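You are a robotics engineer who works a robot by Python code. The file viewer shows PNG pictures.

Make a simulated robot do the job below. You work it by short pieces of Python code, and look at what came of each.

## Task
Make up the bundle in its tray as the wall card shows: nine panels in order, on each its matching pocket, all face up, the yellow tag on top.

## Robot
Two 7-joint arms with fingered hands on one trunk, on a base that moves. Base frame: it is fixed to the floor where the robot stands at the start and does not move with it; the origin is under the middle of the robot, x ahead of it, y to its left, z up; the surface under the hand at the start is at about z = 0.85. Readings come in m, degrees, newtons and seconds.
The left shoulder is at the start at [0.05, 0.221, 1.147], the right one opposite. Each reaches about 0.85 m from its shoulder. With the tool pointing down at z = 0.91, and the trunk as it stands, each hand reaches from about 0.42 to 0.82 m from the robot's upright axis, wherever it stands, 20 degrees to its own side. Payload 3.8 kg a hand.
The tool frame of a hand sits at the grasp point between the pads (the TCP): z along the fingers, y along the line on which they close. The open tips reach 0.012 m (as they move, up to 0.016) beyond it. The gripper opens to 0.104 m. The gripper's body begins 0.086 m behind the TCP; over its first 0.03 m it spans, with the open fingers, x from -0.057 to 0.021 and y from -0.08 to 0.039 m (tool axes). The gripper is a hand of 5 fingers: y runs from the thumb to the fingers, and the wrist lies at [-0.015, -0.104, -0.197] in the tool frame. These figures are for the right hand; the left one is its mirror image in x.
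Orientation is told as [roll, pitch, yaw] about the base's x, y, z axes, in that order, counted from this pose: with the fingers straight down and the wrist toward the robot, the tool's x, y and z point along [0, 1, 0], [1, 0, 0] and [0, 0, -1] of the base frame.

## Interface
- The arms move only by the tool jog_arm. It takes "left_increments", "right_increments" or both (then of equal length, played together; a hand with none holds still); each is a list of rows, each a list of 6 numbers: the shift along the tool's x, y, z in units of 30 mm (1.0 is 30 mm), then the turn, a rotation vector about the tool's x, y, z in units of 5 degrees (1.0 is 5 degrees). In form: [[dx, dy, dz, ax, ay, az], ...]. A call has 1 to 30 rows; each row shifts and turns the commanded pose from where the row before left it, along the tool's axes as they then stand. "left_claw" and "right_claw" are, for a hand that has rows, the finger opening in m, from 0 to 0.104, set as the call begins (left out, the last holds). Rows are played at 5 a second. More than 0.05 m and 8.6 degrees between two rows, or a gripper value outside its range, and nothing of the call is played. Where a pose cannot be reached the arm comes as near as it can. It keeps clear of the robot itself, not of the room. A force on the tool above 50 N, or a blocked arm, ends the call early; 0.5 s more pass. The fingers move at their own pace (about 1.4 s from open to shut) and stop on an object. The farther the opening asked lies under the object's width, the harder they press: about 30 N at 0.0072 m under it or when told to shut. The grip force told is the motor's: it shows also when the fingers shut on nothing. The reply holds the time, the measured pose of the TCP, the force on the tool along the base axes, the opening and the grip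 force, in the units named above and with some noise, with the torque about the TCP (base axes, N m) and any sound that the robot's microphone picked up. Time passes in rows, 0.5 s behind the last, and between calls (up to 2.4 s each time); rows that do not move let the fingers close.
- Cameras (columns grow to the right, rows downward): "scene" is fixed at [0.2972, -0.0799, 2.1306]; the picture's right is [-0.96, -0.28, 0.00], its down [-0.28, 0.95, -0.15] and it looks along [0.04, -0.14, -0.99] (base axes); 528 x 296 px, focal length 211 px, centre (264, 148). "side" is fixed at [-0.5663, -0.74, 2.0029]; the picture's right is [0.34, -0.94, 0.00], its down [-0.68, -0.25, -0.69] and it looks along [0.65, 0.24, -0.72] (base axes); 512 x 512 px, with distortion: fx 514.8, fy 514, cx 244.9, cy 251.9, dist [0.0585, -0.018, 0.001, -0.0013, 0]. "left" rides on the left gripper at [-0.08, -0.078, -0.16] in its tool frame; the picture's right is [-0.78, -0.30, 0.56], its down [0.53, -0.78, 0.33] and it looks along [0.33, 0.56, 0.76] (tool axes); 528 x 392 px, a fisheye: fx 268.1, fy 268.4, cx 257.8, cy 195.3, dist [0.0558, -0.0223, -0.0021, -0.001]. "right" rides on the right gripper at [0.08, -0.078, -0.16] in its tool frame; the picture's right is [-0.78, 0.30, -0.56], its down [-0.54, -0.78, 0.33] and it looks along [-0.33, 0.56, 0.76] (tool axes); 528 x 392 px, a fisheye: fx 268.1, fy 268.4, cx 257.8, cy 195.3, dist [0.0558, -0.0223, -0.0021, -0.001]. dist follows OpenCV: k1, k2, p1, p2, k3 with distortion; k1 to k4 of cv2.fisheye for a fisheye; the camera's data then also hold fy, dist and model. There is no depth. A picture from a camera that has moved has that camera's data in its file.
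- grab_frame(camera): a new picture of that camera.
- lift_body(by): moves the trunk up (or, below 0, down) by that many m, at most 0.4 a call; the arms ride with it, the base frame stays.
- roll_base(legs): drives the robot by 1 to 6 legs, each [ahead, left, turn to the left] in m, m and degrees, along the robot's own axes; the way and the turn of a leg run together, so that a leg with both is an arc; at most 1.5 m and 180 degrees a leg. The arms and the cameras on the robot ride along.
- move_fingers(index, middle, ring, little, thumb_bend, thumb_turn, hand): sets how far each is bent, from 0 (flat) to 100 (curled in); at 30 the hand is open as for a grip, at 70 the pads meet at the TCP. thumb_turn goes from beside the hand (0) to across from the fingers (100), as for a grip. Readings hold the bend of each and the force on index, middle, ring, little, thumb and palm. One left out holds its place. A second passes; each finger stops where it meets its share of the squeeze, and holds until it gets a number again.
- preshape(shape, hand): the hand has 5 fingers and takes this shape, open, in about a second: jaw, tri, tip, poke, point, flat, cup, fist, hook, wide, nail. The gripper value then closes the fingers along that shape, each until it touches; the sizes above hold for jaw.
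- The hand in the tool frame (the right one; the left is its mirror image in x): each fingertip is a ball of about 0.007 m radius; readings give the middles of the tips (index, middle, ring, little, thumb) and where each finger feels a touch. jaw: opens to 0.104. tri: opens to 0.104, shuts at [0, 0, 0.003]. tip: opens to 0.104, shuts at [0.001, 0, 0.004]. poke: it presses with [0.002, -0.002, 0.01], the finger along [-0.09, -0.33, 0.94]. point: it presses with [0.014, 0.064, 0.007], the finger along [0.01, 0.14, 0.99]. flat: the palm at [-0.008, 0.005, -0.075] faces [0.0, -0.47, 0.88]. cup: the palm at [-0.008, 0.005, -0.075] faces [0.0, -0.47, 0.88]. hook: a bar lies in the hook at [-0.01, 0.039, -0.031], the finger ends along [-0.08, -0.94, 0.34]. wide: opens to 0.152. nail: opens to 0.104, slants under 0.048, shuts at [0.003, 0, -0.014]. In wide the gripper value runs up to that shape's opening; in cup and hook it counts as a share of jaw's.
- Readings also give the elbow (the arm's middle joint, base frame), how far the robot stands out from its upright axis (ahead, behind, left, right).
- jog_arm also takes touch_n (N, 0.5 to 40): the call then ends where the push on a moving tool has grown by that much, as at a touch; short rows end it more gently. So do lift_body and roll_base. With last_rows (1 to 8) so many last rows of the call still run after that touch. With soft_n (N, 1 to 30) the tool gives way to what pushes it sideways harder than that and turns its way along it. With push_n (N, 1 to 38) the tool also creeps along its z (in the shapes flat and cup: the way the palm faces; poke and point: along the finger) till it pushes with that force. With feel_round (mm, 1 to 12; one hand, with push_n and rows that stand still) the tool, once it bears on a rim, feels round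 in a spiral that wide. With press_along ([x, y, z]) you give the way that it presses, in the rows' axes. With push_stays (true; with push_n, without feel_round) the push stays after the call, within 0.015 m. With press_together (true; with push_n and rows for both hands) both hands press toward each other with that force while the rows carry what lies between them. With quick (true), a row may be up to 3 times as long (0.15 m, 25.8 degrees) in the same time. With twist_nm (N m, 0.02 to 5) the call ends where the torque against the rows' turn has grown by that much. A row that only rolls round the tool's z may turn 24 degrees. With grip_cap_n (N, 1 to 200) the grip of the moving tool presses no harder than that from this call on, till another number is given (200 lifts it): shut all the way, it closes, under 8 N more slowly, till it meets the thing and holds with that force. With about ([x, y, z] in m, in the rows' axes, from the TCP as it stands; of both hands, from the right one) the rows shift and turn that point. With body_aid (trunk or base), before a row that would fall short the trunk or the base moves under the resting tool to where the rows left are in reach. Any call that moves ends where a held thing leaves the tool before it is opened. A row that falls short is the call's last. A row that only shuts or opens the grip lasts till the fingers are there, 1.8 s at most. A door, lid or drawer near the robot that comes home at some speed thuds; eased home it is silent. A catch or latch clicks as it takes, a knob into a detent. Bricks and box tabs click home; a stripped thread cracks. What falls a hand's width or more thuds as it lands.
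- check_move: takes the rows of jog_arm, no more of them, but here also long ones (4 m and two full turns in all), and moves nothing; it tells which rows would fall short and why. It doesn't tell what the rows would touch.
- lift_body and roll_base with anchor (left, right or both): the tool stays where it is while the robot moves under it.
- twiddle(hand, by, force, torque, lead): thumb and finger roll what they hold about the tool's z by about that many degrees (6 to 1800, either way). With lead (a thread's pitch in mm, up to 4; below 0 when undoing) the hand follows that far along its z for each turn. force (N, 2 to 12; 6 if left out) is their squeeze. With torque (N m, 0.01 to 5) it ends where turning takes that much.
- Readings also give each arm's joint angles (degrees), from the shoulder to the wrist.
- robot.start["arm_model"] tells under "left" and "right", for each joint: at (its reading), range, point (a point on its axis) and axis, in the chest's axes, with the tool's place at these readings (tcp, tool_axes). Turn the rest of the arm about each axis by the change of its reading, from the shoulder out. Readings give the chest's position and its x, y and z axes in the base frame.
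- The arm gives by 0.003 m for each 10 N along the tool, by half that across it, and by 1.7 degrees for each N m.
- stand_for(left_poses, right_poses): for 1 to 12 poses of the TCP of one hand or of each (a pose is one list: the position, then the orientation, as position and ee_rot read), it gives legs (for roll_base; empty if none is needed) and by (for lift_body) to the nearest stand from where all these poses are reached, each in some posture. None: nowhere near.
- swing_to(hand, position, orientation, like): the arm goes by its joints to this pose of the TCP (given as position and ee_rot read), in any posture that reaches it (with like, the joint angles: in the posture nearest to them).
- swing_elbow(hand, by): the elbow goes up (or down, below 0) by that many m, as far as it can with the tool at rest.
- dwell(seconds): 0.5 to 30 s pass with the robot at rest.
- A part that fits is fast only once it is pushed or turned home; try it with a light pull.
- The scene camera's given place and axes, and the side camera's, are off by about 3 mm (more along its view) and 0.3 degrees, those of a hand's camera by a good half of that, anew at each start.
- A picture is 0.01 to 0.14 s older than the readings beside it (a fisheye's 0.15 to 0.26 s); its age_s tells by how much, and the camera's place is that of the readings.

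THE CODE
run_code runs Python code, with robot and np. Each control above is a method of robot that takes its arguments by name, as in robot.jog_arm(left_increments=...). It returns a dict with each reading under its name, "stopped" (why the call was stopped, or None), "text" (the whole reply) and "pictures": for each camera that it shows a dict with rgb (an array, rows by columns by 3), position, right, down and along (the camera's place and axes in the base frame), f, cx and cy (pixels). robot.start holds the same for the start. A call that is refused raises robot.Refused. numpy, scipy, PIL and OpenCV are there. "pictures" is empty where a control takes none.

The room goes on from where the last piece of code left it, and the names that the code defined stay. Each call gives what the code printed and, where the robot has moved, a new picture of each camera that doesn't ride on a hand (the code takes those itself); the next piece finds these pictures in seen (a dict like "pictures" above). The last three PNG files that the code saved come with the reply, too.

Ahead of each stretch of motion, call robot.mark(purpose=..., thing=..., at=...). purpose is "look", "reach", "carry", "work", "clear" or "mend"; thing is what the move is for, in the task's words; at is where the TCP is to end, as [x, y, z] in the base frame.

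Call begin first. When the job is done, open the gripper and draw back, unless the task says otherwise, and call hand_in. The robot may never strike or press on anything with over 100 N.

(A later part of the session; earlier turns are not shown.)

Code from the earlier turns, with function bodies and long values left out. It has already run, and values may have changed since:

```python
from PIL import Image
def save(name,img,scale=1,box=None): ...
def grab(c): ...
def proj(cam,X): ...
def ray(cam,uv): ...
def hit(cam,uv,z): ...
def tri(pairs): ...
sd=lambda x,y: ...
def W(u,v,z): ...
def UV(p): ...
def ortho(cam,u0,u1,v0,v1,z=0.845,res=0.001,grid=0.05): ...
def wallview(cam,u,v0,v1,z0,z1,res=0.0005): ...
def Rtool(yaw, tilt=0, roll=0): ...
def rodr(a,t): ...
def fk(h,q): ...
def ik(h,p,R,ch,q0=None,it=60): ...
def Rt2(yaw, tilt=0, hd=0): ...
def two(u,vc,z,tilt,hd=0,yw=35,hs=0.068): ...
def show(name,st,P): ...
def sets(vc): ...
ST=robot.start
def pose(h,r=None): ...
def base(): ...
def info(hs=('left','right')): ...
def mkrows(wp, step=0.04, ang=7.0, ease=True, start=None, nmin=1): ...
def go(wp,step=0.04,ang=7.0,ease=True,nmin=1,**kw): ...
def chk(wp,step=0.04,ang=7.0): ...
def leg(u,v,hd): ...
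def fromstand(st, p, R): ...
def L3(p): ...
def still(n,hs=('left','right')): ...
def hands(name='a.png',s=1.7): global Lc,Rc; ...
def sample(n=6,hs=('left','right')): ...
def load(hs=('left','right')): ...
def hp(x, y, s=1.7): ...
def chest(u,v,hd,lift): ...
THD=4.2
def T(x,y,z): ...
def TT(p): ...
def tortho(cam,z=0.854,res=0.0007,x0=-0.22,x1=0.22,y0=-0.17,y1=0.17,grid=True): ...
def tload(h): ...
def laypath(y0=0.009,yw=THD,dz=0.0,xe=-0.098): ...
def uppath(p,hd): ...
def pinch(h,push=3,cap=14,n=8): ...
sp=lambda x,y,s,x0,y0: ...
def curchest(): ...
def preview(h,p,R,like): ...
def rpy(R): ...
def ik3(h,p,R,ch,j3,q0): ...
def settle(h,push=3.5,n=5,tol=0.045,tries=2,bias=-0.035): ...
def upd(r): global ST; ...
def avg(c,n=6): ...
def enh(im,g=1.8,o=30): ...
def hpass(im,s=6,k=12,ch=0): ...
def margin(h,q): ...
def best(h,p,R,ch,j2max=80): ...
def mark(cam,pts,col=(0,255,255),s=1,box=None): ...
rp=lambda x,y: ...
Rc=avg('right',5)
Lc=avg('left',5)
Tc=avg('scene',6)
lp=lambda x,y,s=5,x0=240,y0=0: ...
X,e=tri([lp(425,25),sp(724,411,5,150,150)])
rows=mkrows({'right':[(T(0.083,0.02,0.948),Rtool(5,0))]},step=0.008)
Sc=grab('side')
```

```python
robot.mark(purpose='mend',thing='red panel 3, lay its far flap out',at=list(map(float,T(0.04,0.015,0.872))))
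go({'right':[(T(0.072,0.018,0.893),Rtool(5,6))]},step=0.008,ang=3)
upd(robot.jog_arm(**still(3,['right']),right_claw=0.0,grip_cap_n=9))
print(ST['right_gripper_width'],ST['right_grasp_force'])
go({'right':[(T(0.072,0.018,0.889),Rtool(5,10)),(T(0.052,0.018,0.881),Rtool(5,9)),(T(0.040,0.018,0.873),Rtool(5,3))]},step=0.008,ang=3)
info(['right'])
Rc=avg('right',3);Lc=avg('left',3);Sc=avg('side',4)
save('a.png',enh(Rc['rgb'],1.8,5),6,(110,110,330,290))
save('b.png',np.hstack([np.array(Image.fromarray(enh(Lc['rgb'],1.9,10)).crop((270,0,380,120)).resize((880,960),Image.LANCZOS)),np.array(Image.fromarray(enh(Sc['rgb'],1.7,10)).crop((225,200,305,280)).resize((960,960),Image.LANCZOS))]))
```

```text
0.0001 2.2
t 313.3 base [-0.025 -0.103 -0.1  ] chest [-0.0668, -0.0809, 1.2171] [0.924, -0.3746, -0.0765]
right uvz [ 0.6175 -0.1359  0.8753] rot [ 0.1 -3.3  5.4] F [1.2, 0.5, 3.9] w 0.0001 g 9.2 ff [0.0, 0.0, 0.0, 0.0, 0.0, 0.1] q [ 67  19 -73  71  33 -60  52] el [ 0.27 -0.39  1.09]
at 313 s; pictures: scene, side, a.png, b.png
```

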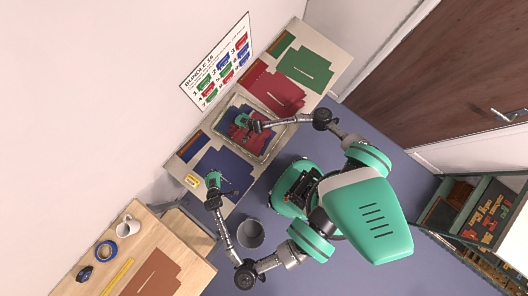

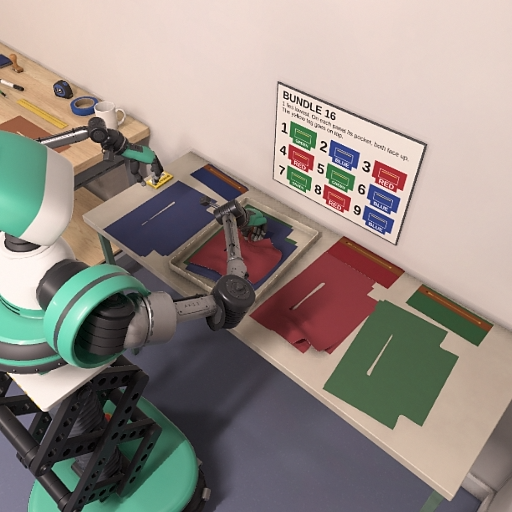

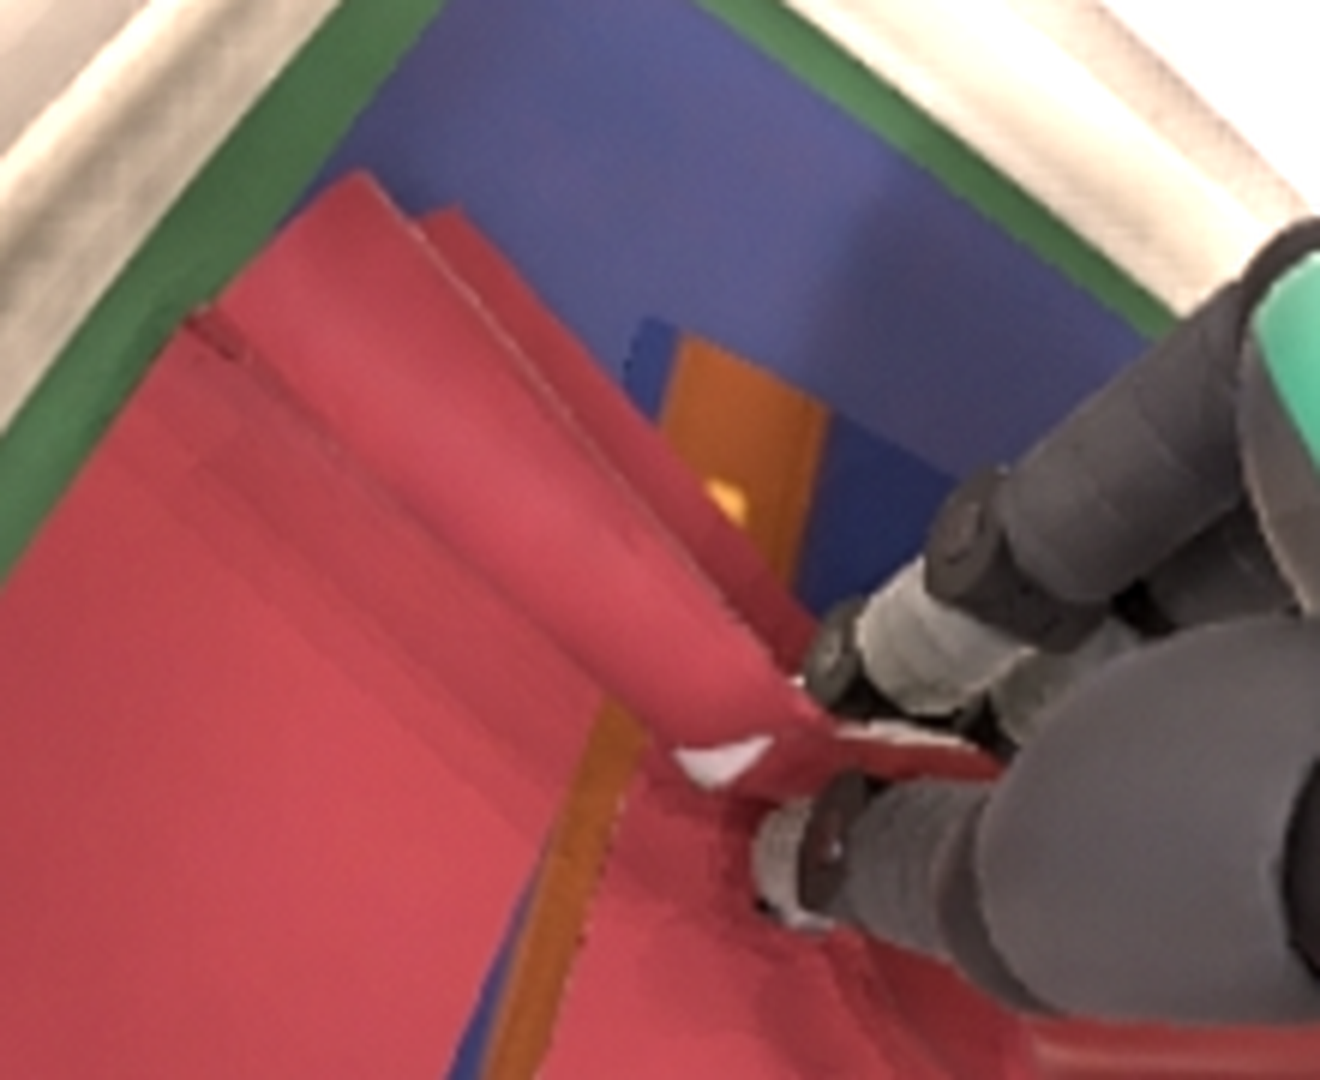

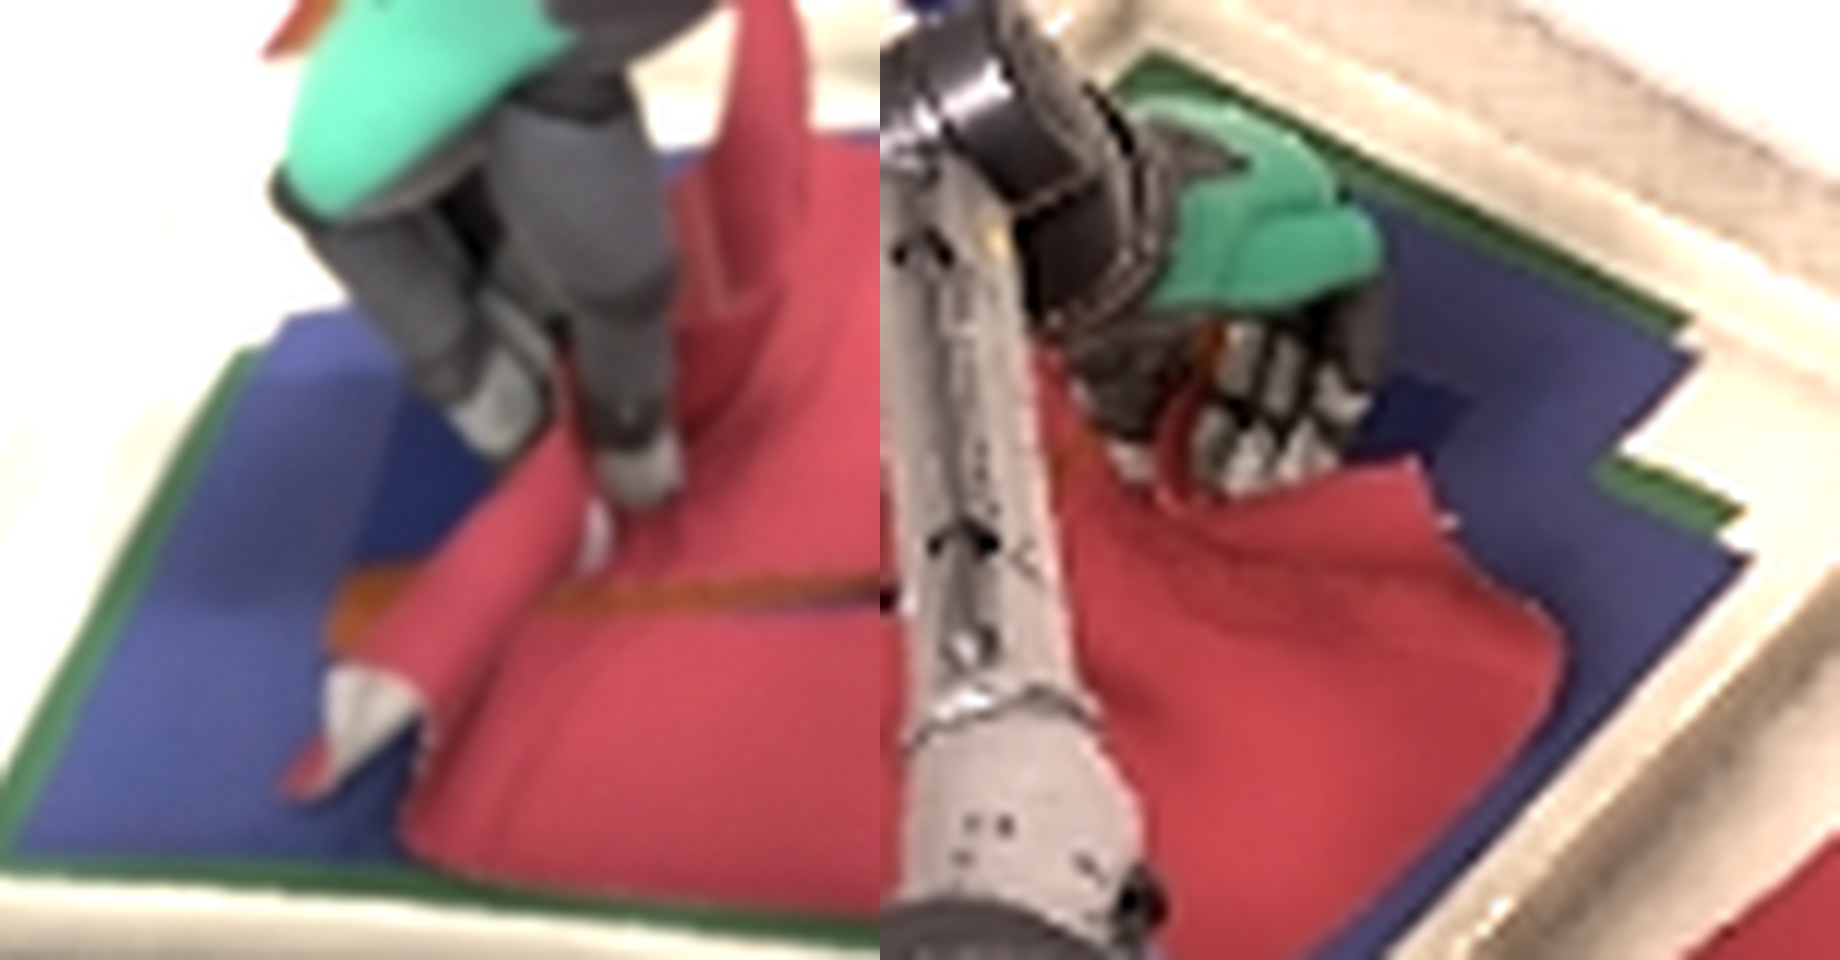

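```python
robot.mark(purpose='work',thing='red panel 3, spread it flat',at=list(map(float,T(0.078,0.018,0.87))))
p,R=pose('right');x,y,z=TT(p)
rows=mkrows({'right':[(T(0.076,y,z),Rtool(5,-2))]},step=0.005,ease=False)
rows['right_increments']+=[[0]*6]*2
upd(robot.jog_arm(**rows,right_claw=0.104,push_n=1.3,grip_cap_n=200))
info(['right']);print(tload('right'))
Sc=grab('side');save('b.png',Sc['rgb'],5,(150,150,340,330))
hands('a.png')
save('c.png',enh(Lc['rgb'],1.7,10),5,(240,0,528,160))
```

```text
t 315.7 base [-0.025 -0.103 -0.1  ] chest [-0.0665, -0.0812, 1.217] [0.924, -0.3746, -0.0769]
right uvz [ 0.654  -0.1328  0.8706] rot [0.  2.1 4.8] F [0.0, 0.2, 0.4] w 0.1017 g 0.0 ff [0.0, 0.0, 0.0, 0.0, 0.0, 0.0] q [ 71   8 -70  48  41 -58  40] el [ 0.28 -0.33  1.1 ]
(np.float64(0.39753976477490066), np.float64(-0.06921605140122009))
at 316 s; pictures: scene, side, b.png, a.png, c.png
```

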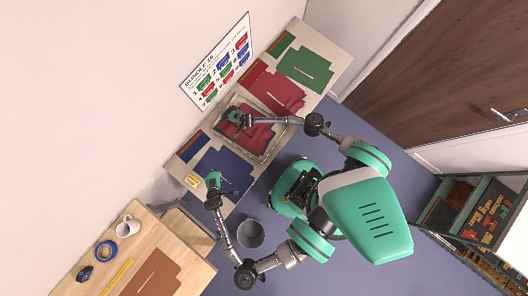

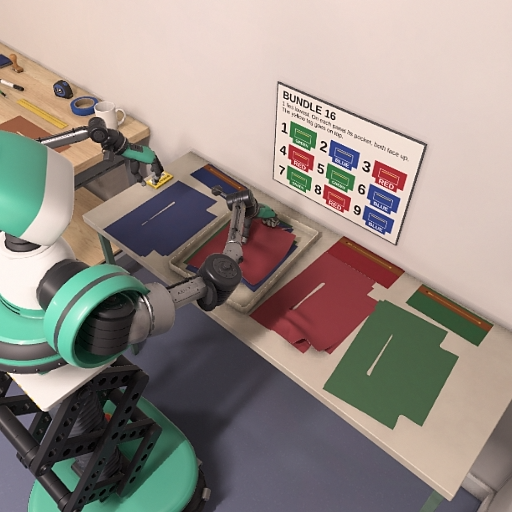

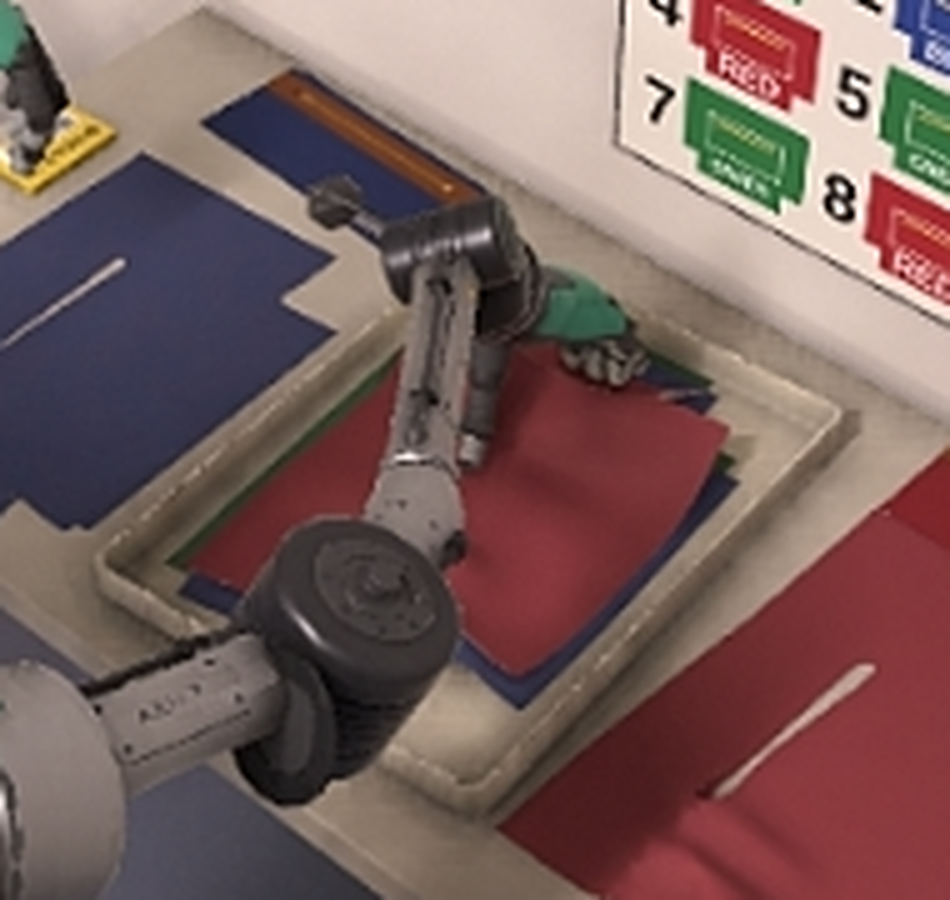

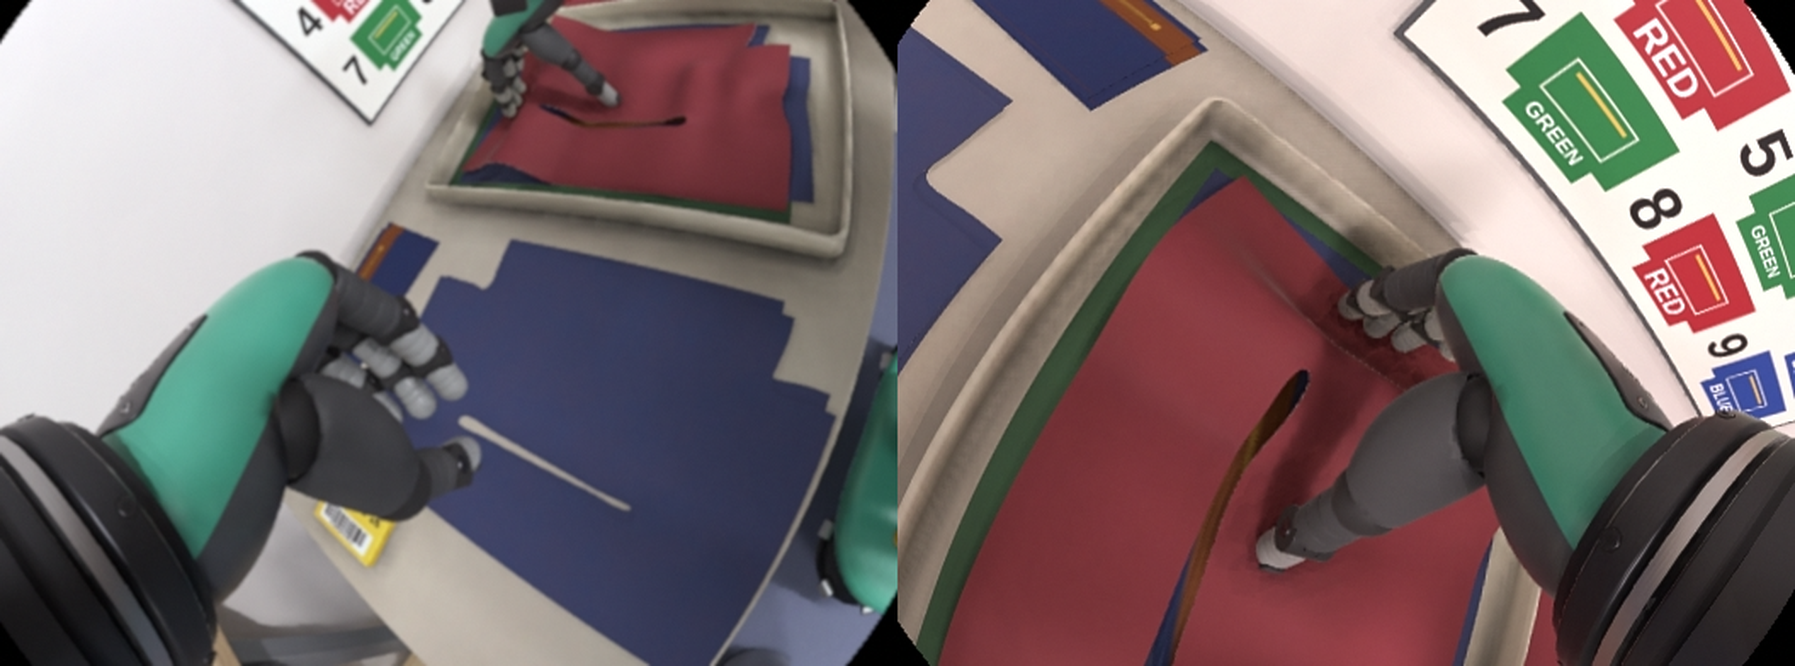

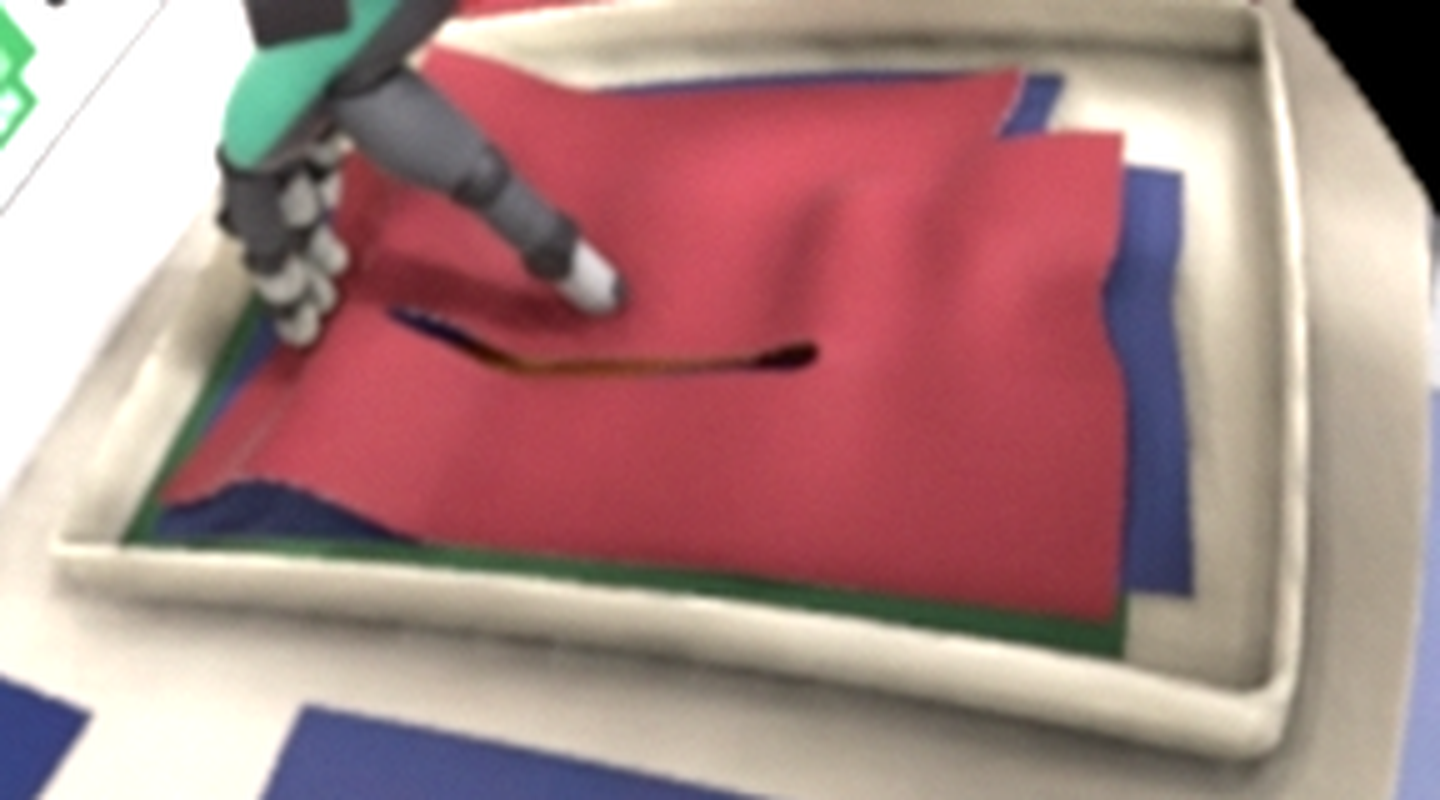

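```python
robot.mark(purpose='work',thing='red panel 3, pat the ridge flat',at=list(map(float,T(0.052,0.02,0.873))))
go({'right':[(T(0.074,0.02,0.902),Rtool(5,-2)),(T(0.04,0.022,0.912),Rtool(5,-2)),(T(0.037,0.022,0.895),Rtool(5,-2)),(T(0.05,0.022,0.8735),Rtool(5,-2))]},step=0.014)
info(['right']);print(tload('right'))
robot.mark(purpose='clear',thing='red panel 3',at=list(map(float,W(0.60,-0.36,0.99))))
wp={'right':[(T(0.05,0.02,0.92),Rtool(5,0)),(W(0.60,-0.25,0.975),Rtool(-8,2)),(W(0.60,-0.36,0.99),Rtool(-25,2))]}
r=chk(wp,0.035)
if 'every row is in reach' in r['text']: go(wp,step=0.035,right_claw=0.085)
Sc=grab('side');save('b.png',Sc['rgb'],5,(150,150,410,360))
hands('a.png')
save('c.png',enh(Lc['rgb'],1.7,10),5,(240,0,528,160))
info()
```

```text
t 318.1 base [-0.025 -0.103 -0.1  ] chest [-0.0664, -0.0811, 1.217] [0.924, -0.3746, -0.077]
right uvz [ 0.6286 -0.1327  0.8735] rot [0.  2.1 4.8] F [0.6, -0.4, -1.1] w 0.1016 g 0.1 ff [0.1, 0.0, 0.0, 0.0, 0.1, 0.0] q [ 69  13 -70  60  38 -62  44] el [ 0.28 -0.36  1.1 ]
(np.float64(-1.0738979049028787), np.float64(0.007123174880082073))
every row is in reach
right fingertips at the last pose, as now bent (base frame): [[0.464, -0.598, 0.988], [0.452, -0.61, 0.987], [0.44, -0.622, 0.991], [0.426, -0.63, 1.01], [0.379, -0.515, 0.985]]
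t 320.8 base [-0.025 -0.103 -0.1  ] chest [-0.0665, -0.0812, 1.2173] [0.924, -0.3746, -0.0767]
left uvz [0.4959 0.1708 0.9976] rot [ -0.5  -2.7 -35. ] F [-0.5, 0.5, 0.9] w 0.0158 g 0.0 ff [0.0, 0.1, 0.0, 0.0, 0.0, 0.0] q [ 57  70 -50 105  84 -57  -5] el [0.12 0.39 1.16]
right uvz [ 0.5992 -0.3584  0.9888] rot [ -0.   -1.8 -25.2] F [0.0, -0.1, -0.6] w 0.0875 g 0.0 ff [0.1, 0.0, 0.1, 0.0, 0.0, 0.0] q [ 70  45 -61  89  38 -82  63] el [ 0.22 -0.51  1.13]
at 321 s; pictures: scene, side, b.png, a.png, c.png
```

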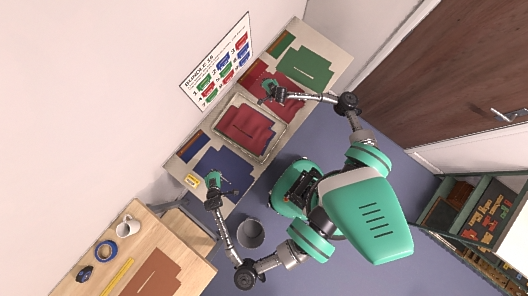

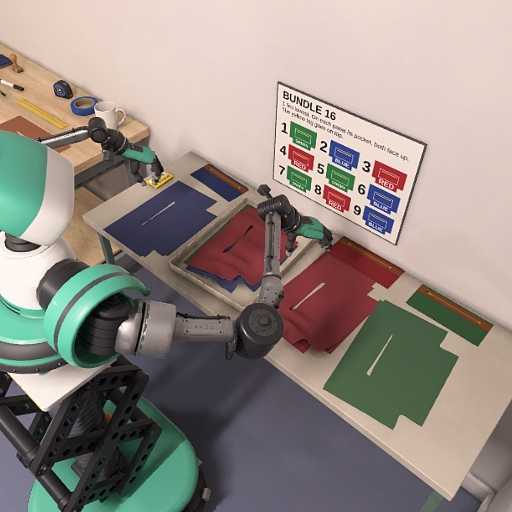

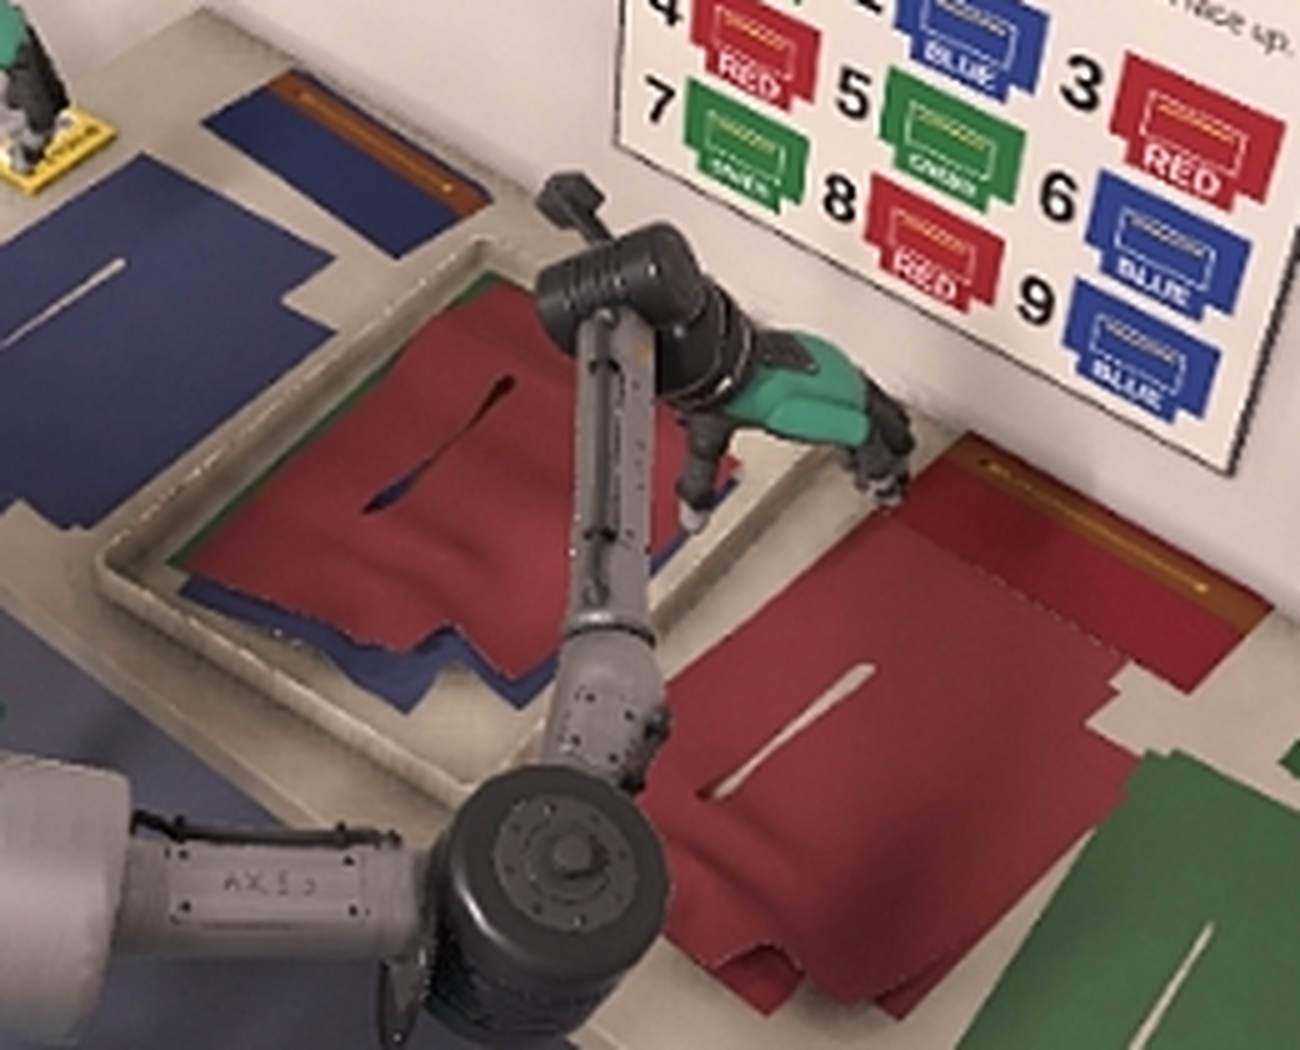

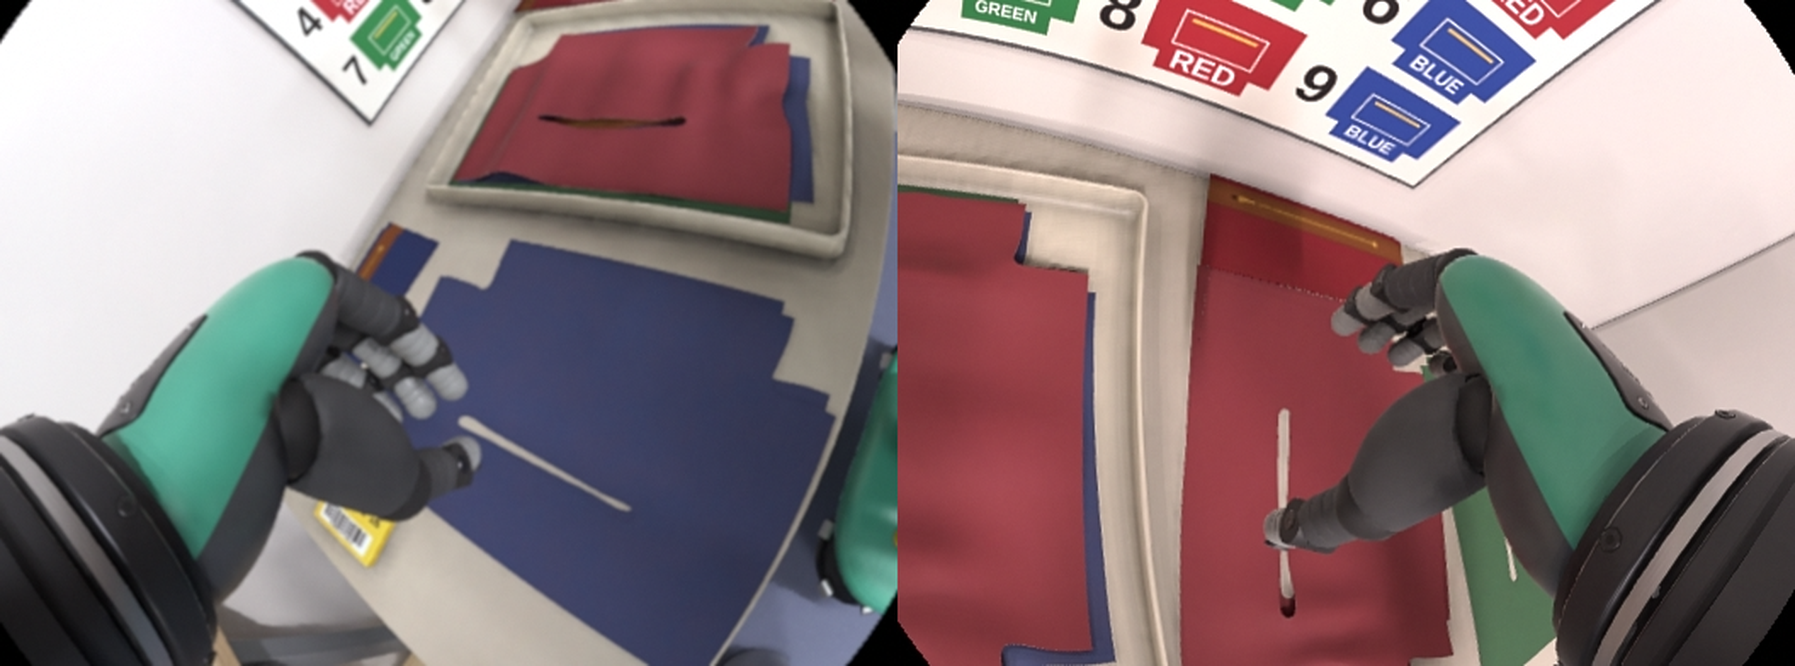

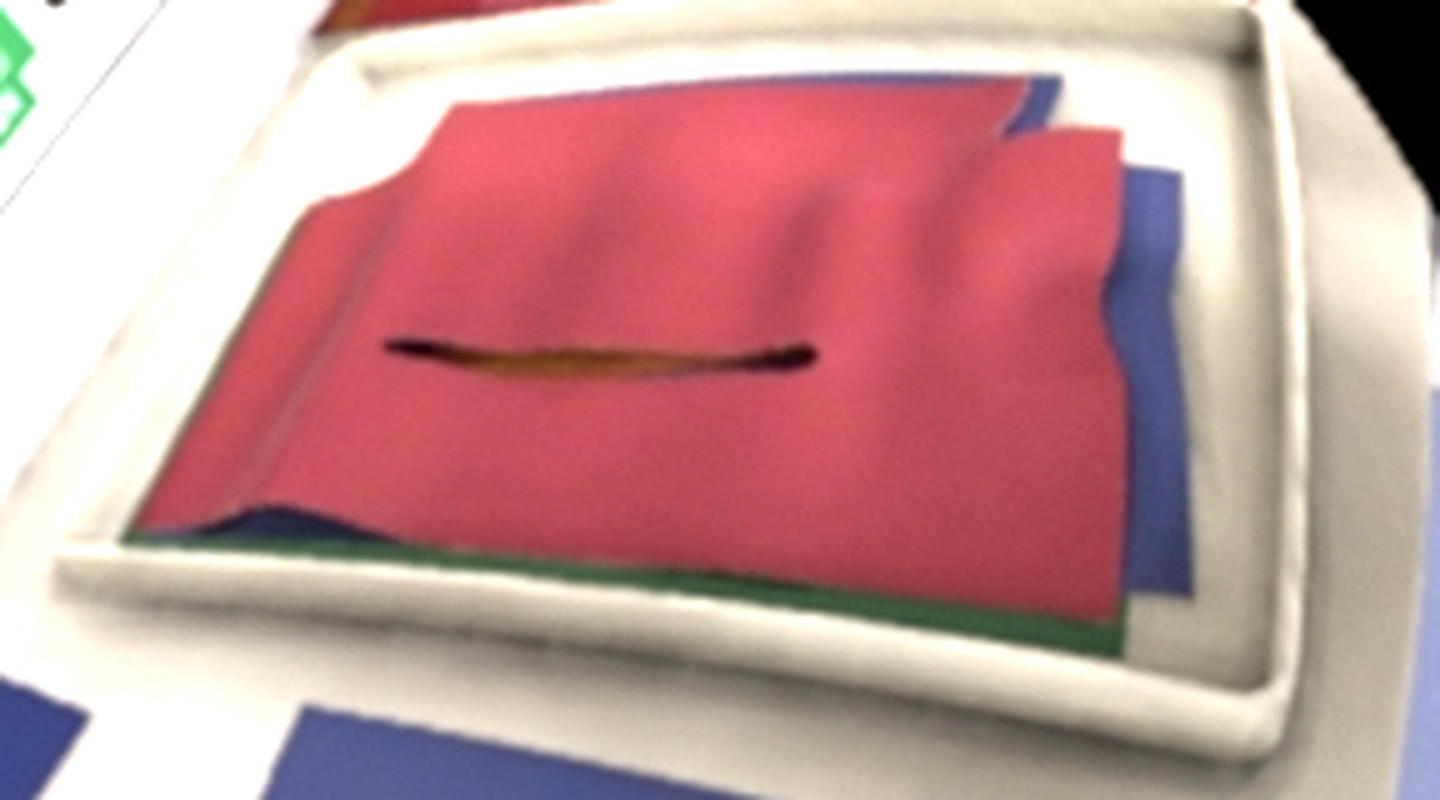

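```python
Rc=avg('right',5);Sc=avg('side',6);Lc=avg('left',4)
a=ortho(Rc,0.66,0.87,-0.62,-0.28,0.854,0.0004,0.02);b=ortho(Sc,0.66,0.87,-0.62,-0.28,0.854,0.0004,0.02)
save('a.png',np.vstack([enh(a),enh(b)]),1.2)
save('b.png',np.hstack([enh(tortho(Lc,0.863),1.5,10),enh(tortho(Sc,0.863),1.5,10)]),1.5)
P={'pk':('right',W(0.783,-0.447,0.866),Rtool(-70,1.9,12)),'up':('right',W(0.76,-0.44,0.99),Rtool(-62,2,12)),'pl':('right',T(0.075,0.0,0.96),Rtool(22,8,12)),'pl2':('right',T(0.02,0.0,0.878),Rtool(22,2,12)),'pan':('right',W(0.47,-0.44,0.864),Rtool(0,0.5)),'lay':('right',T(0.12,0,1.18),Rtool(THD,20))}
for st in [(0.08,-0.10,0),(0.11,-0.13,0),(0.09,-0.16,3)]:
    ch=chest(*st,0.06);print(st)
    for k,(h,p,R) in P.items():
        sc,q,e,el=best(h,p,R,ch);print('   ',k,np.round(q).astype(int),round(e,3),np.round(UV(el),2))
```

```text
(0.08, -0.1, 0)
    pk [ 58  11 -16  42 -16 -72  81] 0.0 [ 0.36 -0.37  1.06]
    up [ 57  19 -18  68  -5 -90  68] 0.0 [ 0.35 -0.41  1.06]
    pl [ 41  21 -30  98  38 -72  16] 0.0 [ 0.3  -0.41  1.  ]
    pl2 [ 29  22 -30 103  34 -71  17] 0.0 [ 0.25 -0.42  0.97]
    pan [-22  42  16 129  36 -67  17] 0.0 [ 0.05 -0.52  1.01]
    lay [ 67  10 -34  95  14 -93  32] 0.0 [ 0.38 -0.35  1.1 ]
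(0.11, -0.13, 0)
    pk [ 49  11 -17  58 -16 -81  82] 0.0 [ 0.37 -0.4   1.02]
    up [ 52  19 -20  79  -4 -97  71] 0.0 [ 0.37 -0.44  1.04]
    pl [ 37  17 -30 104  32 -75  20] 0.0 [ 0.32 -0.42  0.98]
    pl2 [ 26  21 -34 108  29 -72  22] 0.0 [ 0.27 -0.44  0.96]
    pan [-31  48  16 137  31 -64  28] 0.0 [ 0.06 -0.57  1.04]
    lay [ 69  11 -40 100  16 -97  39] 0.0 [ 0.42 -0.39  1.11]
(0.09, -0.16, 3)
    pk [ 51  10 -15  54 -19 -81  84] 0.0 [ 0.37 -0.41  1.03]
    up [ 63  33 -45  77  17 -95  88] 0.0 [ 0.37 -0.51  1.09]
    pl [ 39  15 -31 100  29 -74  22] 0.0 [ 0.32 -0.43  0.99]
    pl2 [ 29  19 -34 104  27 -72  25] 0.0 [ 0.28 -0.45  0.96]
    pan [-25  40  12 137  26 -70  26] 0.0 [ 0.06 -0.58  1.  ]
    lay [ 71   9 -40  95  14 -95  40] 0.0 [ 0.41 -0.39  1.11]
at 321 s; pictures: a.png, b.png
```

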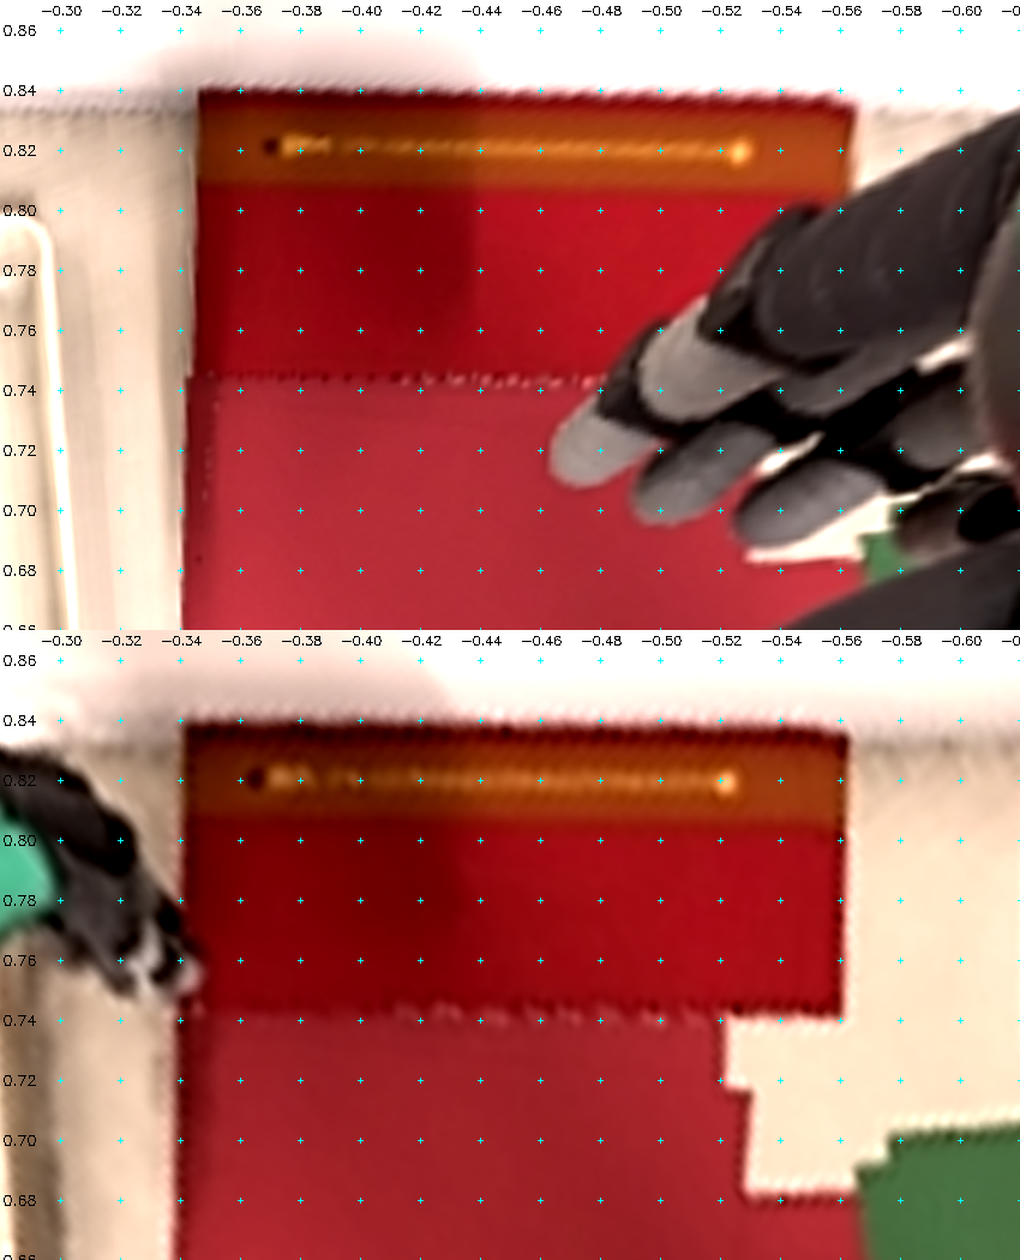

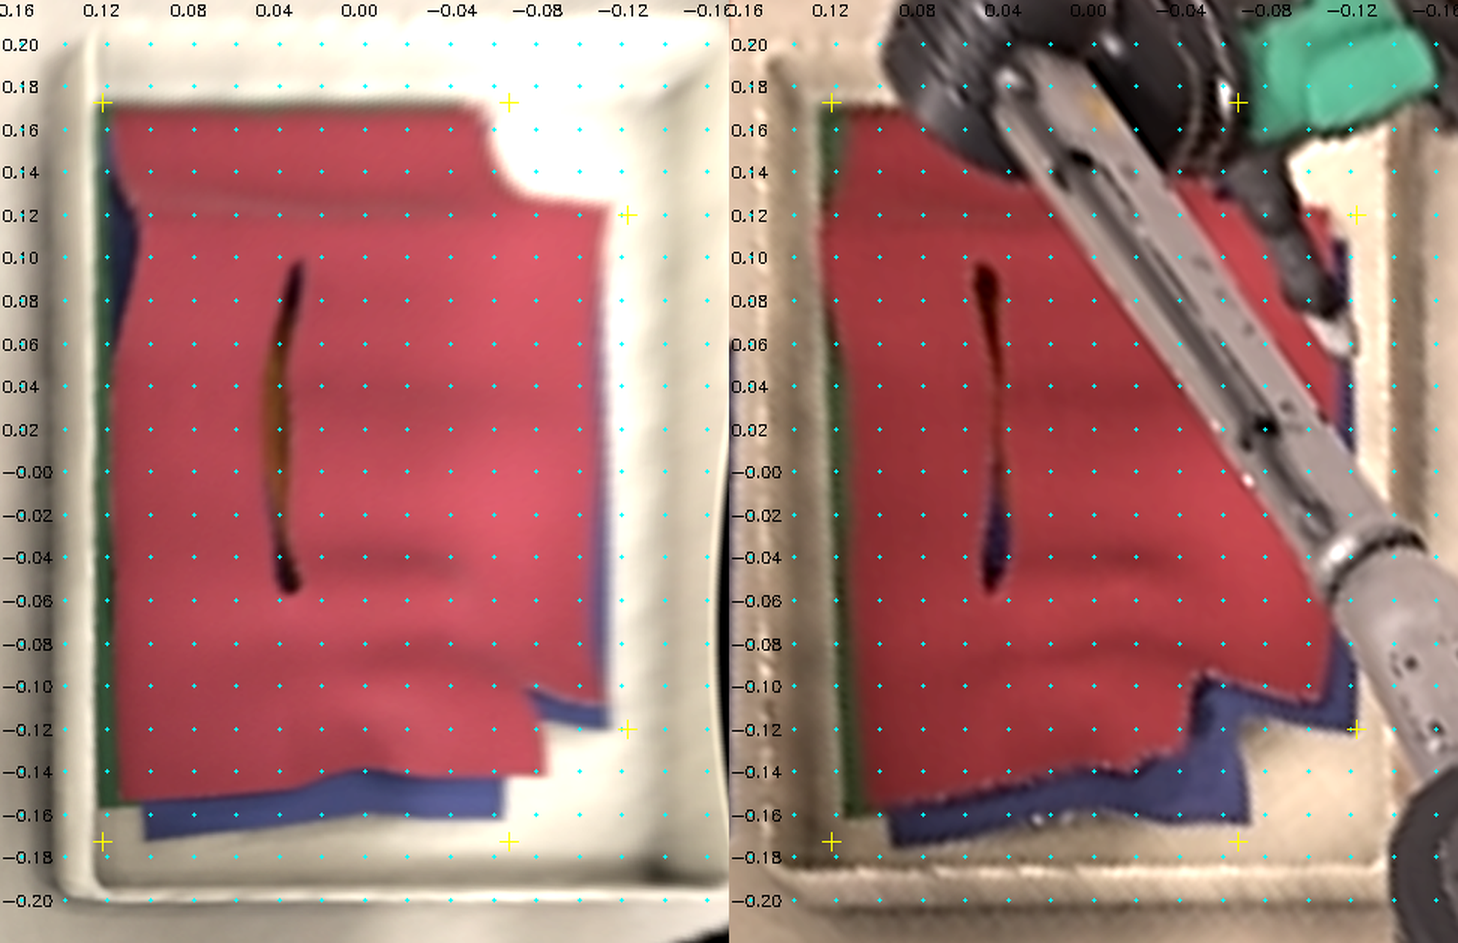

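```python
robot.mark(purpose='reach',thing='red pocket for panel 3',at=list(map(float,W(0.781,-0.446,0.866))))
upd(robot.roll_base(legs=[leg(0.09,-0.115,0.3)]))
wp={'right':[(W(0.75,-0.425,0.94),Rtool(-55,2,9)),(W(0.778,-0.446,0.895),Rtool(-70,1.9,12))]}
r=chk(wp,0.03)
if 'every row is in reach' in r['text']: go(wp,step=0.03,right_claw=0.085,grip_cap_n=14)
info()
Rc=avg('right',3);Sc=avg('side',3)
save('a.png',Rc['rgb'],2.5);save('b.png',Sc['rgb'],6,(270,170,440,320))
print(UV(Rc['position']),[np.round(UV(pose('right')[0]+pose('right')[1]@np.array(t)),4) for t in ST['right_fingertips']])
```

```text
every row is in reach
right fingertips at the last pose, as now bent (base frame): [[0.556, -0.756, 0.895], [0.539, -0.756, 0.892], [0.522, -0.755, 0.892], [0.505, -0.752, 0.904], [0.553, -0.656, 0.891]]
t 325.0 base [ 0.092 -0.113  0.5  ] chest [0.0376, -0.1345, 1.2162] [0.9267, -0.3679, -0.0767]
left uvz [0.6101 0.1642 0.9989] rot [ -0.3  -2.9 -34.5] F [-0.4, 0.0, 0.3] w 0.0158 g 0.0 ff [0.0, 0.0, 0.0, 0.0, 0.0, 0.0] q [ 57  70 -50 105  84 -57  -5] el [0.23 0.38 1.15]
right uvz [ 0.777  -0.4458  0.8959] rot [ 11.8  -1.9 -69.8] F [-0.2, -0.5, -1.1] w 0.0875 g 0.1 ff [0.0, 0.1, 0.0, 0.1, 0.0, 0.0] q [ 66  29 -59  56  22 -80  98] el [ 0.37 -0.45  1.1 ]
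[ 0.79178245 -0.3517039   1.067     ] [array([ 0.7999, -0.4903,  0.8948]), array([ 0.7853, -0.4963,  0.8915]), array([ 0.77  , -0.5019,  0.8923]), array([ 0.752 , -0.5055,  0.9037]), array([ 0.7604, -0.399 ,  0.8915])]
at 325 s; pictures: scene, side, a.png, b.png
```

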